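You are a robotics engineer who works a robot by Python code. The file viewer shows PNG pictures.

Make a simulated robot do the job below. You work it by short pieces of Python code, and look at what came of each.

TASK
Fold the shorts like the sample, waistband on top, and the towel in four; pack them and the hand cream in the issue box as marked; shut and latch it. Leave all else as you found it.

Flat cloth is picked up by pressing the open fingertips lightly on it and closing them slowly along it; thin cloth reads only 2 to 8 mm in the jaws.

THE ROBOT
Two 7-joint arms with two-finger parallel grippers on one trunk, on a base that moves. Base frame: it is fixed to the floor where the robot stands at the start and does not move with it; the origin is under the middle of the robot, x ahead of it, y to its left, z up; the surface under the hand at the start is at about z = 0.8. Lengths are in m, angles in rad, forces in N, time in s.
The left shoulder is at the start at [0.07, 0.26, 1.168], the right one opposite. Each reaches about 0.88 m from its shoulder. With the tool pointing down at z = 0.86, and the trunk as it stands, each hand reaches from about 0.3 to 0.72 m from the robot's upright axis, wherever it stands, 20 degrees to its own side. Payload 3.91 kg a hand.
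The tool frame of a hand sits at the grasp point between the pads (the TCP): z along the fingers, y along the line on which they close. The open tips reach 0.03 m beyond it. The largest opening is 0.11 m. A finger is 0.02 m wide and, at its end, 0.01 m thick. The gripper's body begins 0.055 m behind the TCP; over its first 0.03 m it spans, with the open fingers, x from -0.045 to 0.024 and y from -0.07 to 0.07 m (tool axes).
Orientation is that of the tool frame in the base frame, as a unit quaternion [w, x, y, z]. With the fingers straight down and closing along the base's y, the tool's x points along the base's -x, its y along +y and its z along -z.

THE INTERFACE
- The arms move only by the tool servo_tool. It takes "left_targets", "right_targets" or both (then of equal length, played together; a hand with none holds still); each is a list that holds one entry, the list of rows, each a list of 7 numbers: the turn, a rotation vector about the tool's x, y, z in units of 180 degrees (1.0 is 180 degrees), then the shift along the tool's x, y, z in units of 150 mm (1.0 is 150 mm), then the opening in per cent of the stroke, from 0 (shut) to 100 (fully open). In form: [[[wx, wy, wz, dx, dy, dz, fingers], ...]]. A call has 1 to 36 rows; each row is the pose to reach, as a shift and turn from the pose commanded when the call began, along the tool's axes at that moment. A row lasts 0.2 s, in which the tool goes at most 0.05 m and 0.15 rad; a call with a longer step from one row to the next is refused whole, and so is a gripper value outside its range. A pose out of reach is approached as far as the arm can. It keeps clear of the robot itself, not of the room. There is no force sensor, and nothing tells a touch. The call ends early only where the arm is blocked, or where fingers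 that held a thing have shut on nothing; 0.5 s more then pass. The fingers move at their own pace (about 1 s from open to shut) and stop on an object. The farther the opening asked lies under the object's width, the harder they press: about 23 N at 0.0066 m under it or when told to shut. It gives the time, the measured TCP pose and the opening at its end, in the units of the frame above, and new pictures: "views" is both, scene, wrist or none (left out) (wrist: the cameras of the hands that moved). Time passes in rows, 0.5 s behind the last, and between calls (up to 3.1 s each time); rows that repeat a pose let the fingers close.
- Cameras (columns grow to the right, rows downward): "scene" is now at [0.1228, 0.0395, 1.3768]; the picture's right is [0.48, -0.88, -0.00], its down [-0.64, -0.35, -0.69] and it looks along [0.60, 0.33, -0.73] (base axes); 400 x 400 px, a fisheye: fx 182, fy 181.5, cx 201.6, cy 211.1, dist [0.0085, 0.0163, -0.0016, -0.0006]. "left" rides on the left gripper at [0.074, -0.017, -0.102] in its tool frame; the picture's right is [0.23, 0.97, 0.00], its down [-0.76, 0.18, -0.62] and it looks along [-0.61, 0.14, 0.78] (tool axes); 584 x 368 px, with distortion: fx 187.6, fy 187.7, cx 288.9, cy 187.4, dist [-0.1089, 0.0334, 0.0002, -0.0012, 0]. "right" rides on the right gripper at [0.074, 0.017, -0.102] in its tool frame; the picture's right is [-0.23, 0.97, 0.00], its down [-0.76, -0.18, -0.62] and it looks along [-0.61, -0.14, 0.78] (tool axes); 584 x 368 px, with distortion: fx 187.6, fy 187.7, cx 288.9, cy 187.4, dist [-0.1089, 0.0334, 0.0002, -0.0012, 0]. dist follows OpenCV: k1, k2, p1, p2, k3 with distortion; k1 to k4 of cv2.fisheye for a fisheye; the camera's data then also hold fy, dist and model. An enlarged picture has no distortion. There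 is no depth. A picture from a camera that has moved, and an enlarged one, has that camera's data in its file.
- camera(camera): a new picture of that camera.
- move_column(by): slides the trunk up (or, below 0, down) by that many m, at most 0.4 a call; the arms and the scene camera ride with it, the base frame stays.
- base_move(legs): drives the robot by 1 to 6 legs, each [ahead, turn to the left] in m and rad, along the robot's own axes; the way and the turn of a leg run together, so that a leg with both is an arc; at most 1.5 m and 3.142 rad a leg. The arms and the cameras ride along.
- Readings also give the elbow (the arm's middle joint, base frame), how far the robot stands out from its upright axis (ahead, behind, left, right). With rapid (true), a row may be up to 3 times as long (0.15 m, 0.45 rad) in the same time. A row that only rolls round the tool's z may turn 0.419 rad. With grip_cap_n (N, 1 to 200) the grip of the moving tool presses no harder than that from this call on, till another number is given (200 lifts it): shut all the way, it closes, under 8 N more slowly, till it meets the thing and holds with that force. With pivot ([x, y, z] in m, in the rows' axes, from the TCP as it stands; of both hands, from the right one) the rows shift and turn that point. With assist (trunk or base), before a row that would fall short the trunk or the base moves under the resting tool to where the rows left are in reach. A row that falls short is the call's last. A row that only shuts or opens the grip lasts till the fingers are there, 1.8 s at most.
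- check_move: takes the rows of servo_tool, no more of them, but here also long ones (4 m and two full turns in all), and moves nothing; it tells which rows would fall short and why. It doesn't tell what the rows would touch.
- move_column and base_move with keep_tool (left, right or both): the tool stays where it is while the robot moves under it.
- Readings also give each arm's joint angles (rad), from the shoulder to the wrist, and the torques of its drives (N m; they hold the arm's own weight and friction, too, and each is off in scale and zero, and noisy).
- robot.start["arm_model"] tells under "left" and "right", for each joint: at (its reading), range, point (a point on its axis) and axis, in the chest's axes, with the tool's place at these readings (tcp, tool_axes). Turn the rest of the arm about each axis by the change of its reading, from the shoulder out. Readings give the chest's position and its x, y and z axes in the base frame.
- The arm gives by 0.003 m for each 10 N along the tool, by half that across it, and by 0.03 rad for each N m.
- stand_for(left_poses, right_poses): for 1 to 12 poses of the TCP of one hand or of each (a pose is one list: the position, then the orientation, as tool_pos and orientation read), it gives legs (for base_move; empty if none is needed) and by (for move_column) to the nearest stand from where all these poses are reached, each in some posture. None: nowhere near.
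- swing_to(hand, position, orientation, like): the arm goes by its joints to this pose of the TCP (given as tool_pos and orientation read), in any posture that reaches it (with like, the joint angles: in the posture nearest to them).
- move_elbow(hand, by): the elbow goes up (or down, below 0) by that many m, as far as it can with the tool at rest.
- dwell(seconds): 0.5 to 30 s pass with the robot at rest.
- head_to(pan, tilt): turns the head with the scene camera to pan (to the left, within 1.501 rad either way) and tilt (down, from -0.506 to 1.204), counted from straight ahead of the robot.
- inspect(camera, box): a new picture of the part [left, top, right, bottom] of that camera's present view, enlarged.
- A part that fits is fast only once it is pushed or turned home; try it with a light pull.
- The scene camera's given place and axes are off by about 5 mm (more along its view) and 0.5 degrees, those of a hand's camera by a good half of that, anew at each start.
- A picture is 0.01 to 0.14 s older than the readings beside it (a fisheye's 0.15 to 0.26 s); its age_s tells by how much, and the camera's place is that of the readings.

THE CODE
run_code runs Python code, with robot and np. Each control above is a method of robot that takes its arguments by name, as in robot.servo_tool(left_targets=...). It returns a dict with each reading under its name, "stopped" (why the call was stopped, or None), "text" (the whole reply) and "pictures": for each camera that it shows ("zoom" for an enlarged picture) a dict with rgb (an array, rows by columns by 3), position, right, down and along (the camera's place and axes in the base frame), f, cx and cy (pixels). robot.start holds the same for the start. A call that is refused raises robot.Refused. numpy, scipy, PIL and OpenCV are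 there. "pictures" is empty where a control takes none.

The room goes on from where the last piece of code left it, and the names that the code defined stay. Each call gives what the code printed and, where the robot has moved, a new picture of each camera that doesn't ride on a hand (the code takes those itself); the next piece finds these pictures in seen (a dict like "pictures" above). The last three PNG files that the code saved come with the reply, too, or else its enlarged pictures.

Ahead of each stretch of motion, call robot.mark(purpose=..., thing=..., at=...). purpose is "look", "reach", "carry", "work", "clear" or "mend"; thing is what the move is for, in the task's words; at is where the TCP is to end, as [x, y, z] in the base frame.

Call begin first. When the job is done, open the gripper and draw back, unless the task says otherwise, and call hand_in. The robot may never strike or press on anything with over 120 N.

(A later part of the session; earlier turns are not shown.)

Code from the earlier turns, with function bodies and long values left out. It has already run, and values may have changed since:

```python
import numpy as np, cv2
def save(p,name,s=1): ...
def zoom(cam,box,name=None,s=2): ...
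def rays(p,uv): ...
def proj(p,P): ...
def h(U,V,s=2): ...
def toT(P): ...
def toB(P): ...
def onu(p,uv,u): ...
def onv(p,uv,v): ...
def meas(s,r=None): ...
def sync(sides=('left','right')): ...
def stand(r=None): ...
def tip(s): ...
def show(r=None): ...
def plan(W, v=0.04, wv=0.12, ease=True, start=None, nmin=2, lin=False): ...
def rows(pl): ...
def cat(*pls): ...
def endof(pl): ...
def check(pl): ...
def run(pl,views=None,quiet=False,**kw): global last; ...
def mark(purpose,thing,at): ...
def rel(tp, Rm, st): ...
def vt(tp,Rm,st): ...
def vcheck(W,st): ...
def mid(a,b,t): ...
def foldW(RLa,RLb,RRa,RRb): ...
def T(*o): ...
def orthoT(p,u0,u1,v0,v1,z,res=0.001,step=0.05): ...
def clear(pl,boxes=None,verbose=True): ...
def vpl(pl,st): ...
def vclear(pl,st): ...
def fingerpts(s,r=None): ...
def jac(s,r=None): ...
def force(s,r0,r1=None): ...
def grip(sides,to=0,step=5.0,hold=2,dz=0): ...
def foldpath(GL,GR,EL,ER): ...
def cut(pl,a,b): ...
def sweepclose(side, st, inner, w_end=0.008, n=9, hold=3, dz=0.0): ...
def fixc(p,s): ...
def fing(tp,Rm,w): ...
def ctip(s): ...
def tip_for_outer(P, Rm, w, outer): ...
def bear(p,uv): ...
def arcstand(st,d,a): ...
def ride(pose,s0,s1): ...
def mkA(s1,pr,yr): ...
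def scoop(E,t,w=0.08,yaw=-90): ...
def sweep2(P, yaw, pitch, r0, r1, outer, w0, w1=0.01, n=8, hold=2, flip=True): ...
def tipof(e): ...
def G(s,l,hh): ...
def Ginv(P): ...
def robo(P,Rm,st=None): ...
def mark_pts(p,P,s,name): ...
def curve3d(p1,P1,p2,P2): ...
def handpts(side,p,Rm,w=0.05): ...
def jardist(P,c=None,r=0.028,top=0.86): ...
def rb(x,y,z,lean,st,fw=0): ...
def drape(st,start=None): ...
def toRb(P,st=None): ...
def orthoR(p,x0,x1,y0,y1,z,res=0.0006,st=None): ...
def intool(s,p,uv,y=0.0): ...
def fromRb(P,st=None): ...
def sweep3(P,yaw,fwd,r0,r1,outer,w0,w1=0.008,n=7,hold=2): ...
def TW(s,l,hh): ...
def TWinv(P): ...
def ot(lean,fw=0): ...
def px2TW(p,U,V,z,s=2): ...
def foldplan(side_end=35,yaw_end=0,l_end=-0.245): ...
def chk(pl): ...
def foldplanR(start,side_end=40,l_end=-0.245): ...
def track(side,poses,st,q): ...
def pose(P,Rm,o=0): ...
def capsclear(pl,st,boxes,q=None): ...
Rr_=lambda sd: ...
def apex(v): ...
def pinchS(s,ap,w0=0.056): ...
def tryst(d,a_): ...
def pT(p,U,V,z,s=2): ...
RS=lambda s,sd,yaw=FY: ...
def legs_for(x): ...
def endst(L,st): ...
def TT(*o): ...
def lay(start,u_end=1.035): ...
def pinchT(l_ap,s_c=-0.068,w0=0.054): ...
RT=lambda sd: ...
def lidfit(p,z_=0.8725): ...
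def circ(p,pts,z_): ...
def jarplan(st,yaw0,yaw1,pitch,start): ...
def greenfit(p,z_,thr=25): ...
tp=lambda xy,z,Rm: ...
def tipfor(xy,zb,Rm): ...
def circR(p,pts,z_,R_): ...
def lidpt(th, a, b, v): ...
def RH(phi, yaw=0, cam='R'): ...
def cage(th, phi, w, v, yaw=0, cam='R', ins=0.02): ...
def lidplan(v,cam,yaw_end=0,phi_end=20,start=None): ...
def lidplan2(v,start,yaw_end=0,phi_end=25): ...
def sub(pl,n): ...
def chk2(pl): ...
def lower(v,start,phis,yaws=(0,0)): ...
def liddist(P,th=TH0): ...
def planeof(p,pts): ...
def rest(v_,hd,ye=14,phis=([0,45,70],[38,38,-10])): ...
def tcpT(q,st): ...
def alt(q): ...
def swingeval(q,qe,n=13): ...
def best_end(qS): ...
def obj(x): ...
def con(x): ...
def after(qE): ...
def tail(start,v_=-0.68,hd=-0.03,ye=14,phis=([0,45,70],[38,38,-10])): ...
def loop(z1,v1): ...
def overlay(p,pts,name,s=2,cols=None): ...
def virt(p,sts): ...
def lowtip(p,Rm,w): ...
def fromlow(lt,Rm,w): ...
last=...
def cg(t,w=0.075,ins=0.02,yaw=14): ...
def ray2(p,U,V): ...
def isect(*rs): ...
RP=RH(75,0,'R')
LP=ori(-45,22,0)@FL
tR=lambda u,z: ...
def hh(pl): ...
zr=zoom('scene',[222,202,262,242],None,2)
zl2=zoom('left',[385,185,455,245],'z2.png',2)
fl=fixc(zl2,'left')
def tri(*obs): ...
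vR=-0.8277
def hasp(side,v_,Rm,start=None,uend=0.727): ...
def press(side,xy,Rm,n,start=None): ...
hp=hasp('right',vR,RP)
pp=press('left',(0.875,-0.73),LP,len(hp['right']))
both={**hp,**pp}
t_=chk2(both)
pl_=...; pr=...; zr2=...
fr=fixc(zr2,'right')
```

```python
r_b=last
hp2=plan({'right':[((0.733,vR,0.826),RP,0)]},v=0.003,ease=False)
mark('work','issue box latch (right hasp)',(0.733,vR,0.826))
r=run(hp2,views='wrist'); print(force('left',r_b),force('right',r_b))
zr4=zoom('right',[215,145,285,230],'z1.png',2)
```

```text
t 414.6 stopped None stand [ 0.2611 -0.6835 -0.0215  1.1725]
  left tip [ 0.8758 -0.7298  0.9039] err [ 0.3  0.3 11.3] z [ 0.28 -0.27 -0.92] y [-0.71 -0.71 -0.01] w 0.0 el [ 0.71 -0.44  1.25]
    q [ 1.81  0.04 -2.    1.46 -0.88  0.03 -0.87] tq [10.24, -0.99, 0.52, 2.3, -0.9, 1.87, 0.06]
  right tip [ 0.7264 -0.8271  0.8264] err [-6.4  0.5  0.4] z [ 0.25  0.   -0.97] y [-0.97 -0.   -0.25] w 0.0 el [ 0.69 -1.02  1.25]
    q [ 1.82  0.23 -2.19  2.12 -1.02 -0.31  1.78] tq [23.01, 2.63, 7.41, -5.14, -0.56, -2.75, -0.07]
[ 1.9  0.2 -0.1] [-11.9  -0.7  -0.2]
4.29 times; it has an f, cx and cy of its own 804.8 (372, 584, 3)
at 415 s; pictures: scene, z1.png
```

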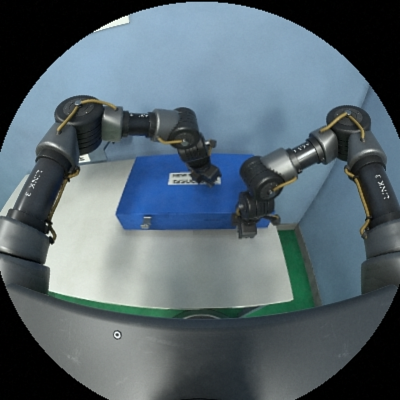

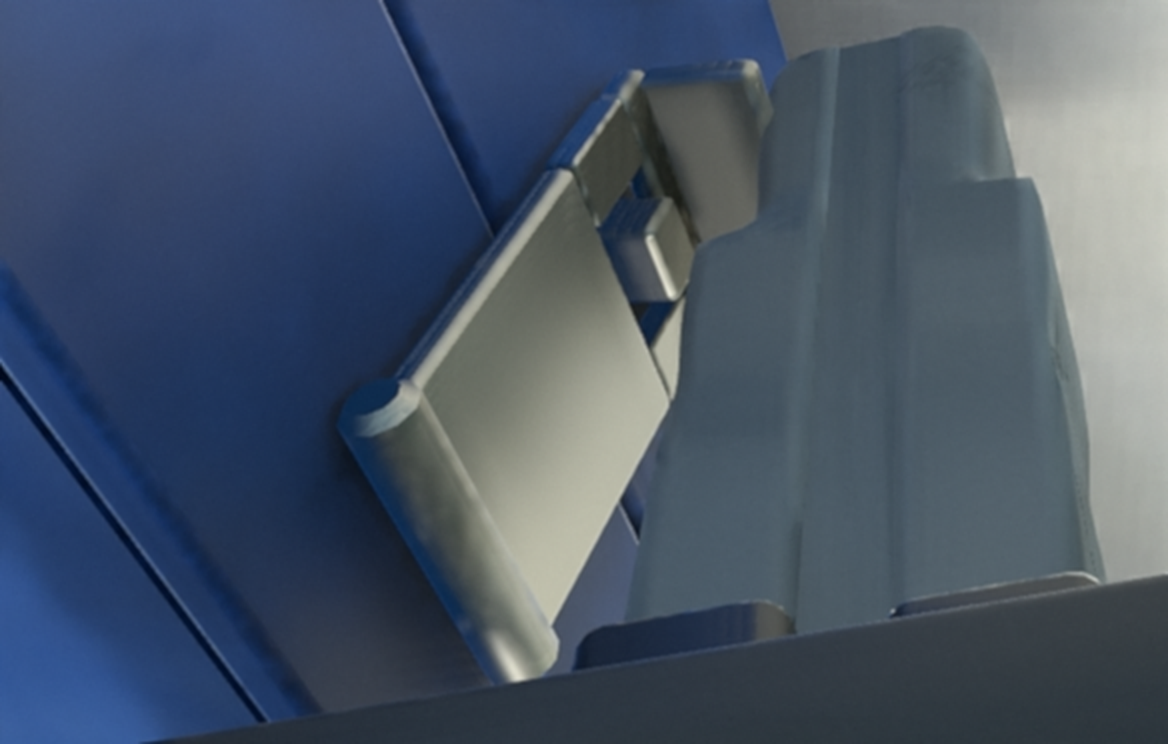

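```python
vL=-0.510; RQ=RH(68,35,'R'); hovR2=np.array([0.875,-0.635,0.925]); hovL2=np.array([0.697,vL,0.94])
go2=plan({'right':[((0.708,vR,0.835),RP,0),((0.715,-0.82,0.925),mid(RP,RQ,0.15),0),((0.80,-0.735,0.945),mid(RP,RQ,0.65),0),(hovR2,RQ,0)],
          'left':[((0.873,-0.727,0.915),LP,0),((0.83,-0.655,0.95),mid(LP,RP,0.3),0),((0.745,-0.555,0.955),mid(LP,RP,0.8),0),(hovL2,RP,0)]},v=0.04,wv=0.12)
hp=hasp('left',vL,RP,start=endof(go2),uend=0.729); pp=press('right',(0.875,-0.635),RQ,len(hp['left']),start=endof(go2)); both={**hp,**pp}
full=cat(go2,both); t_=chk2(full); print(len(go2['left']),t_); print(hh(full)); o=clear(full)
```

```text
13 every row is in reach
[0.051 0.064 0.065 0.067 0.084 0.075 0.056 0.057 0.059 0.064 0.069 0.074
 0.077 0.074 0.073 0.072 0.072 0.073 0.072 0.07  0.068 0.064 0.059 0.055]
ik err 0.0002 arms 0.053 at 0 boxes [0.185] at [23] of 24
at 415 s; pictures: scene
```

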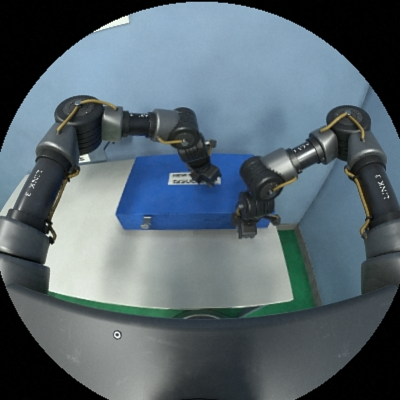

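```python
mark('reach','issue box latch (left hasp); right hand to steady the lid',hovL2)
r=run(go2,views='wrist'); pr=r['pictures']['right']; pl_=r['pictures']['left']; save(pl_,'l.png',2)
c_=proj(fixc(pl_,'left'),[toB([0.722,vL,0.885])])[0]; print(c_)
zl2=zoom('left',[int(c_[0]-38),int(c_[1]-25),int(c_[0]+38),int(c_[1]+25)],None,2)
pts=[[0.703,vL-0.0125,0.898],[0.703,vL+0.0125,0.898],[0.7164,vL-0.0125,0.8858],[0.7164,vL+0.0125,0.8858],[0.7457,vL-0.0135,0.8818],[0.7457,vL+0.0135,0.8818]]
overlay(fixc(zl2,'left'),[pts],'o.png')
zs=zoom('scene',[222,202,262,242],'z1.png',2)
```

```text
t 418.2 stopped None stand [ 0.2646 -0.6835 -0.0212  1.174 ]
  left tip [ 0.6971 -0.5096  0.9396] err [ 0.1  0.3 -0.4] z [ 0.26  0.   -0.97] y [-0.97 -0.   -0.26] w 0.0 el [ 0.66 -0.32  1.35]
    q [ 2.14  0.38 -2.12  2.42 -1.08 -0.12 -1.19] tq [18.31, 0.43, 4.53, -1.57, -0.23, -0.28, 0.0]
  right tip [ 0.8748 -0.6346  0.9247] err [-0.   0.4 -0.2] z [ 0.3   0.22 -0.93] y [-0.76 -0.53 -0.37] w 0.0 el [ 0.69 -0.9   1.28]
    q [ 1.91 -0.08 -2.08  1.42 -0.84  0.11  0.95] tq [23.42, 3.86, 7.13, -3.64, 0.33, -0.5, -0.02]
[282.7964 126.0204]
7.11 times; it has an f, cx and cy of its own 1334.6 (372, 584, 3)
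8.20 times; it has an f, cx and cy of its own 1492.2 (400, 400, 3)
at 418 s; pictures: scene, l.png, o.png, z1.png
```

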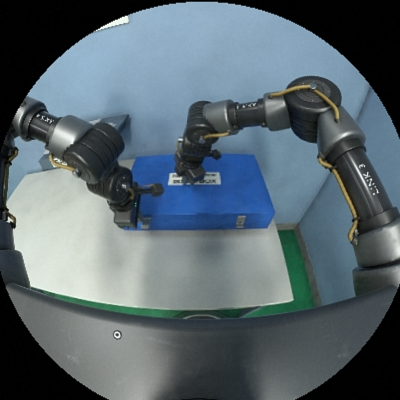

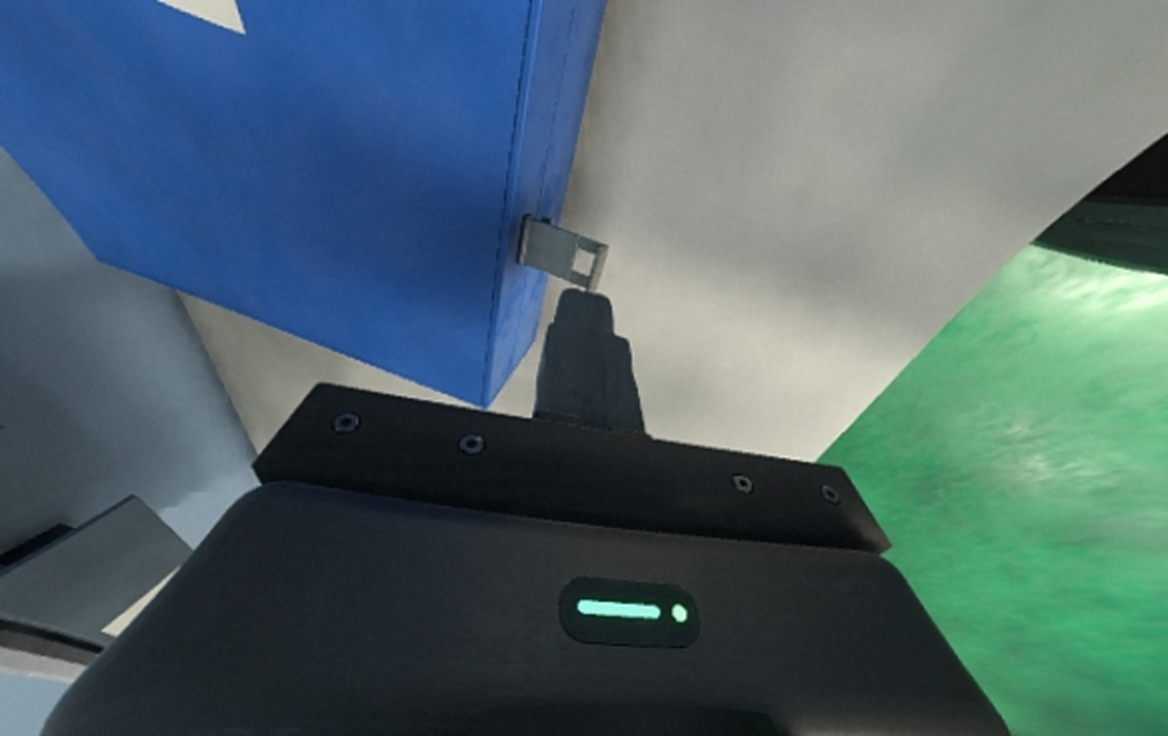

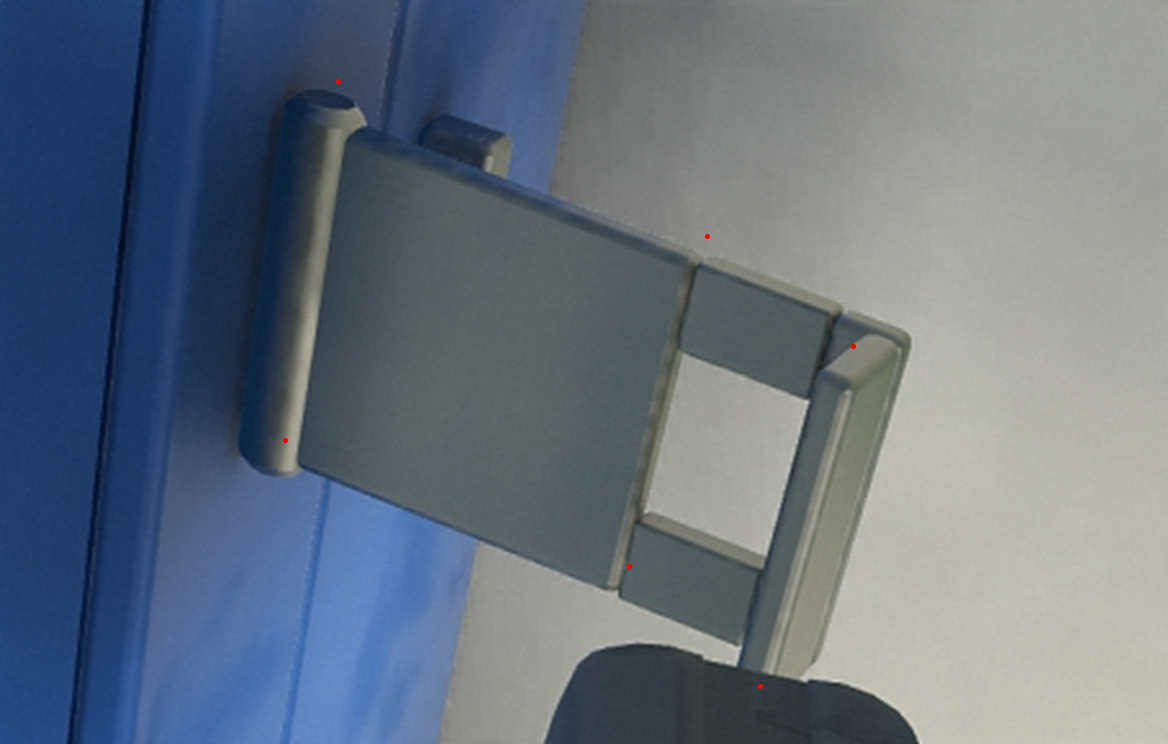

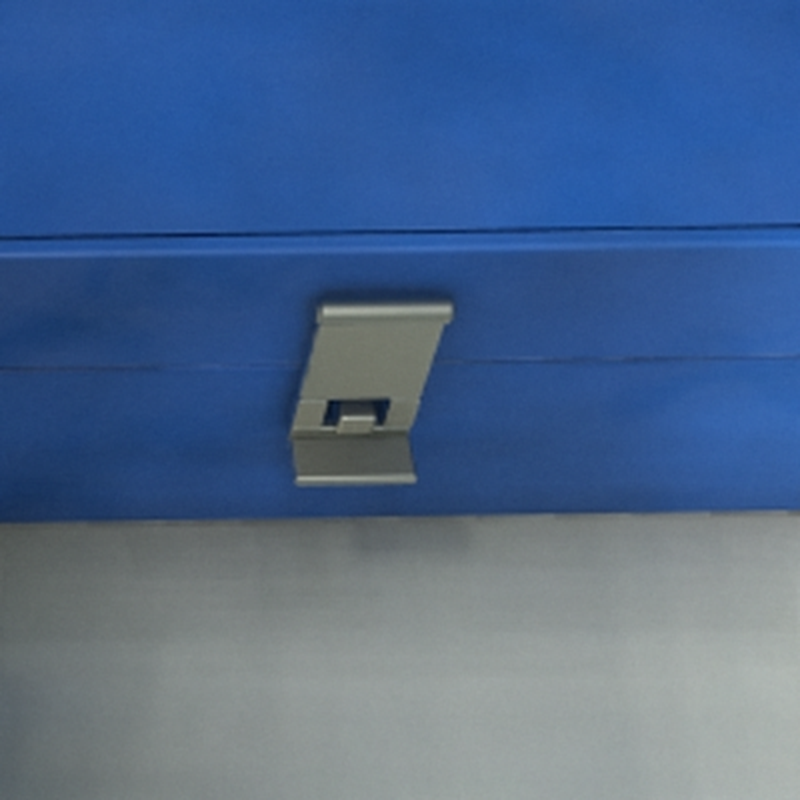

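```python
vL=-0.5085
hp=hasp('left',vL,RP,uend=0.733); pp=press('right',(0.875,-0.635),RQ,len(hp['left'])); both={**hp,**pp}
t_=chk2(both); print(t_)
if t_.startswith('every'):
    mark('work','issue box latch (left hasp)',(0.733,vL,0.826))
    r_pre=last
    r=run(both,views='wrist'); pl_=r['pictures']['left']; save(pl_,'l.png',2)
    print(force('left',r_pre),force('right',r_pre))
    zl2=zoom('left',[225,120,305,205],'z1.png',2)
```

```text
every row is in reach
t 420.9 stopped None stand [ 0.2613 -0.6838 -0.021   1.1713]
  left tip [ 0.7263 -0.5084  0.8265] err [-6.5  0.1  0.5] z [ 0.25  0.   -0.97] y [-0.97 -0.   -0.25] w 0.0 el [ 0.7  -0.31  1.24]
    q [ 1.8   0.39 -2.17  2.2  -1.08 -0.35 -1.39] tq [25.44, 1.69, 6.83, -4.61, -0.86, -2.9, 0.02]
  right tip [ 0.8747 -0.6348  0.9018] err [-0.6  0.2  9.2] z [ 0.32  0.22 -0.92] y [-0.76 -0.53 -0.38] w 0.0 el [ 0.69 -0.9   1.27]
    q [ 1.87 -0.08 -2.09  1.42 -0.82  0.06  0.94] tq [11.85, -0.15, 3.25, 0.83, -0.29, 1.73, -0.02]
[ -8.6  -1.6 -11.2] [ 3.6 -2.4 20.1]
4.28 times; it has an f, cx and cy of its own 803.7 (372, 584, 3)
at 421 s; pictures: scene, l.png, z1.png
```

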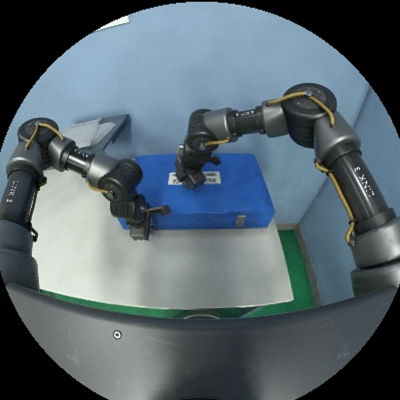

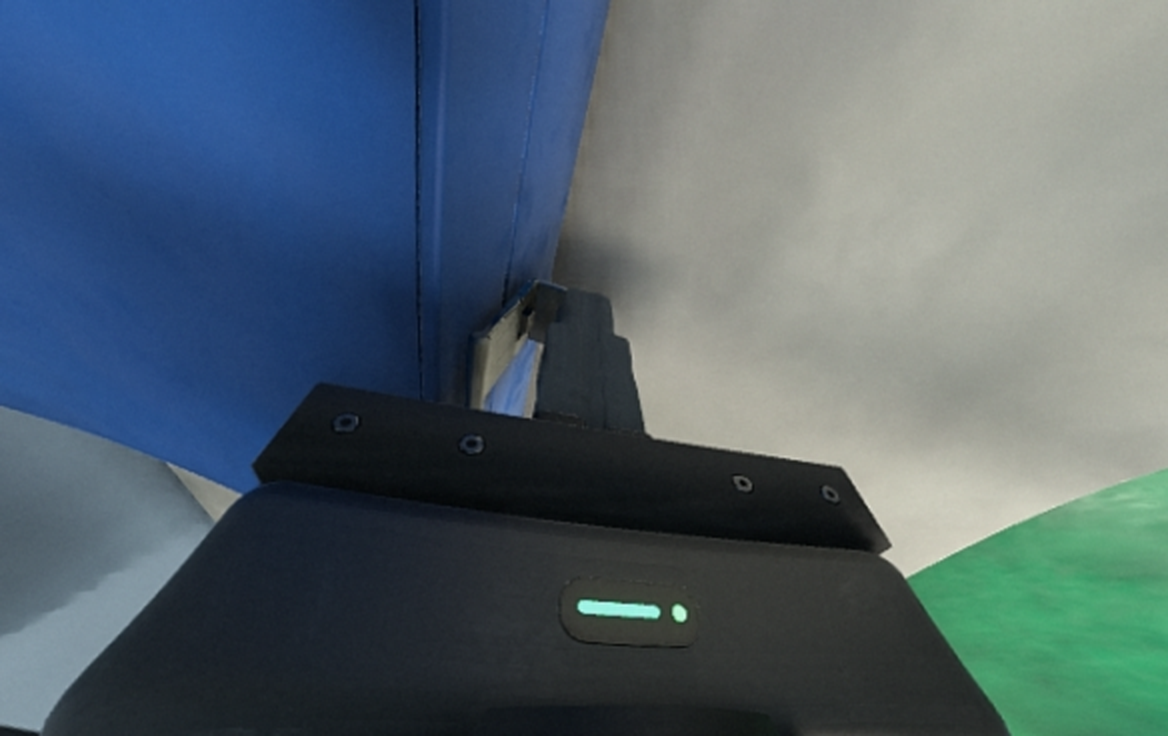

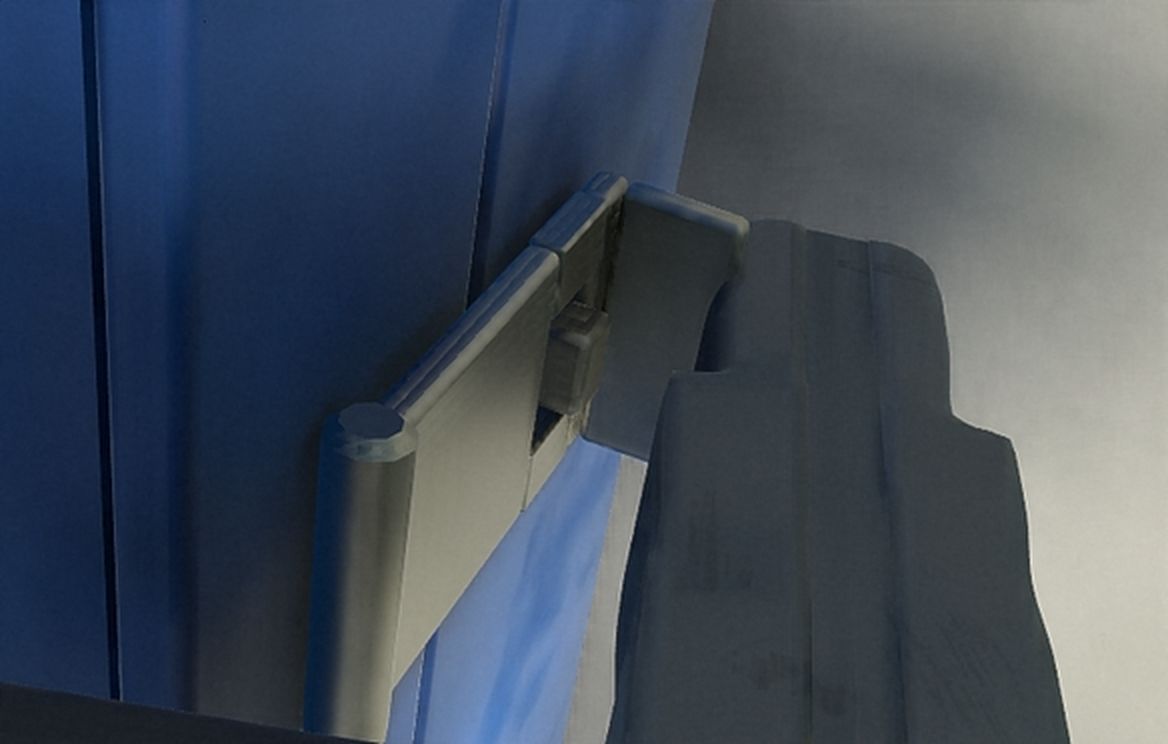

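```python
fl=fixc(zl2,'left')
for k,uv in dict(plate_end=(626,180),jun=(558,254),top=(408,418)).items(): print(k,onv(fl,[h(*uv)],-0.5205).round(4))
RE=RH(82,0,'R')
out=plan({'left':[((0.708,vL,0.835),RP,0),((0.695,-0.49,0.93),RP,10),((0.70,-0.36,1.0),RE,90)],
          'right':[((0.873,-0.637,0.915),RQ,0),((0.84,-0.72,0.98),mid(RQ,RE,0.35),30),((0.715,-0.97,1.01),RE,90)]},v=0.042,wv=0.12)
t_=chk2(out); print(len(out['left']),t_,hh(out).min()); o=clear(out)
if t_.startswith('every'):
    mark('clear','issue box',(0.70,-0.36,1.0))
    r=run(out)
    z1=zoom('scene',[105,135,290,255],'z1.png',2)
    z2=zoom('scene',[127,202,167,242],'z2.png',2)
    z3=zoom('scene',[222,202,262,242],'z3.png',2)
```

```text
plate_end [ 0.7448 -0.5205  0.8369]
jun [ 0.7448 -0.5205  0.8528]
top [ 0.7448 -0.5205  0.8793]
12 every row is in reach 0.06
ik err 0.0002 arms 0.071 at 0 boxes [0.141] at [11] of 12
t 423.9 stopped None stand [ 0.2645 -0.6838 -0.0212  1.1725]
  left tip [ 0.6995 -0.3596  0.9996] err [-0.6  0.3 -0.4] z [ 0.14  0.   -0.99] y [-0.99  0.   -0.14] w 0.0988 el [ 0.55 -0.15  1.34]
    q [ 2.33  0.88 -2.14  2.32 -1.26  0.22 -1.76] tq [15.15, -5.77, 5.38, -2.45, 0.02, -0.21, 0.04]
  right tip [ 0.7143 -0.9698  1.0101] err [-0.5  0.2  0.1] z [ 0.13  0.   -0.99] y [-0.99 -0.   -0.13] w 0.0999 el [ 0.56 -1.18  1.36]
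    q [ 2.29  0.7  -2.1   2.23 -1.2   0.26  1.43] tq [15.59, -3.85, 6.83, -3.59, 0.02, -0.25, -0.06]
1.85 times; it has an f, cx and cy of its own 337.6 (400, 400, 3)
8.20 times; it has an f, cx and cy of its own 1492.2 (400, 400, 3)
8.20 times; it has an f, cx and cy of its own 1492.2 (400, 400, 3)
at 424 s; pictures: scene, z1.png, z2.png, z3.png
```

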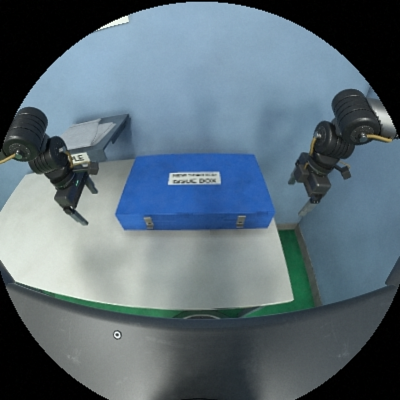

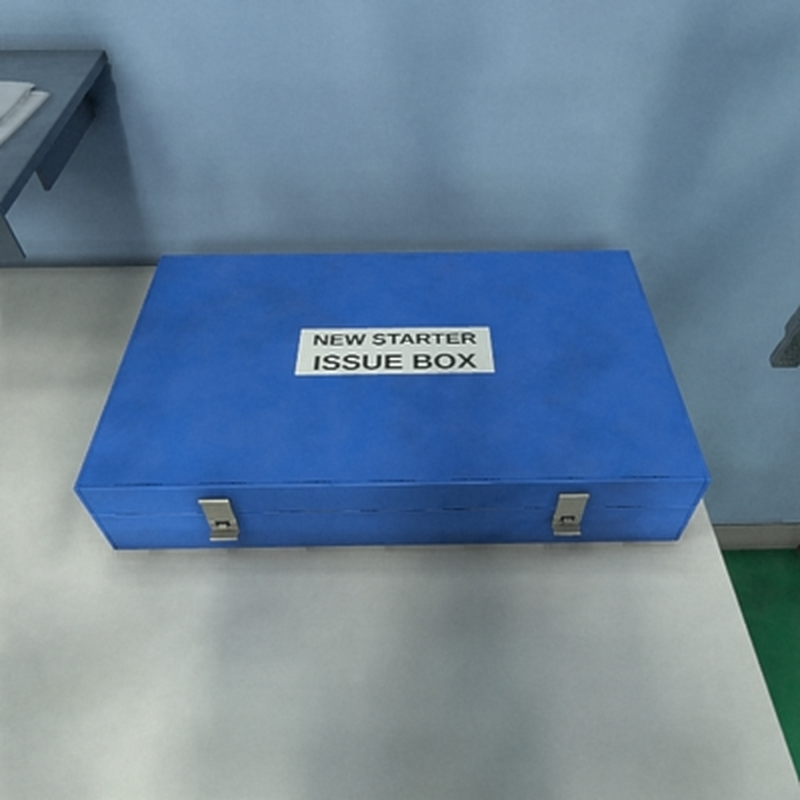

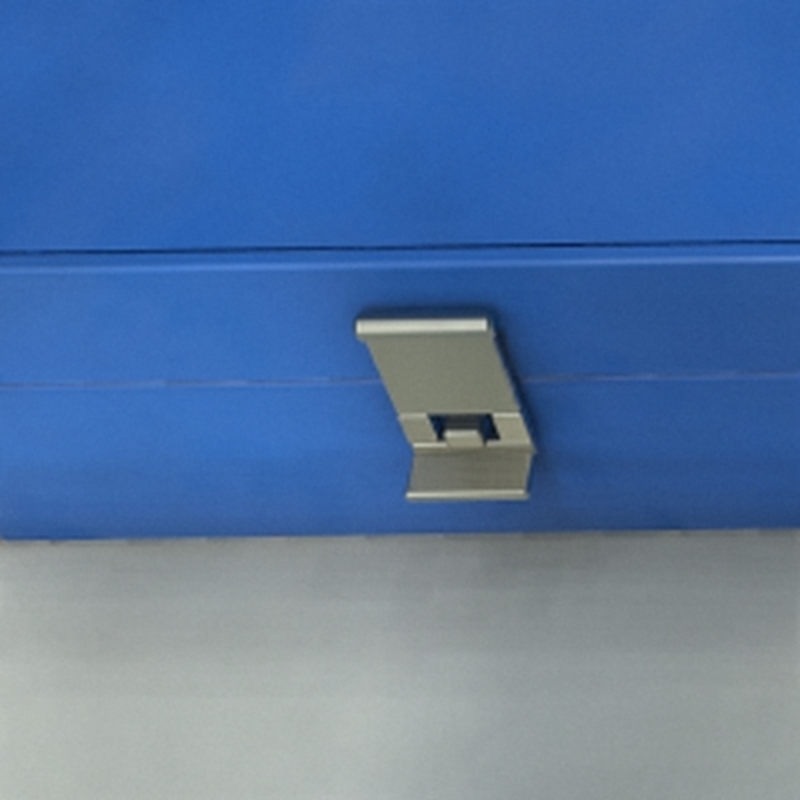

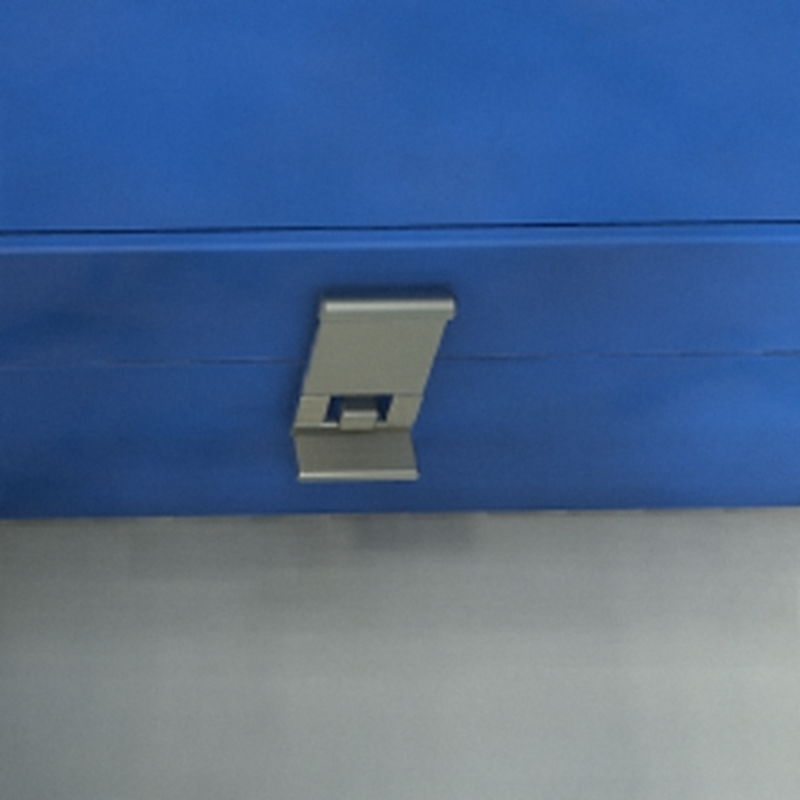

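Request:
hand_in()

```text
Handed in.
```

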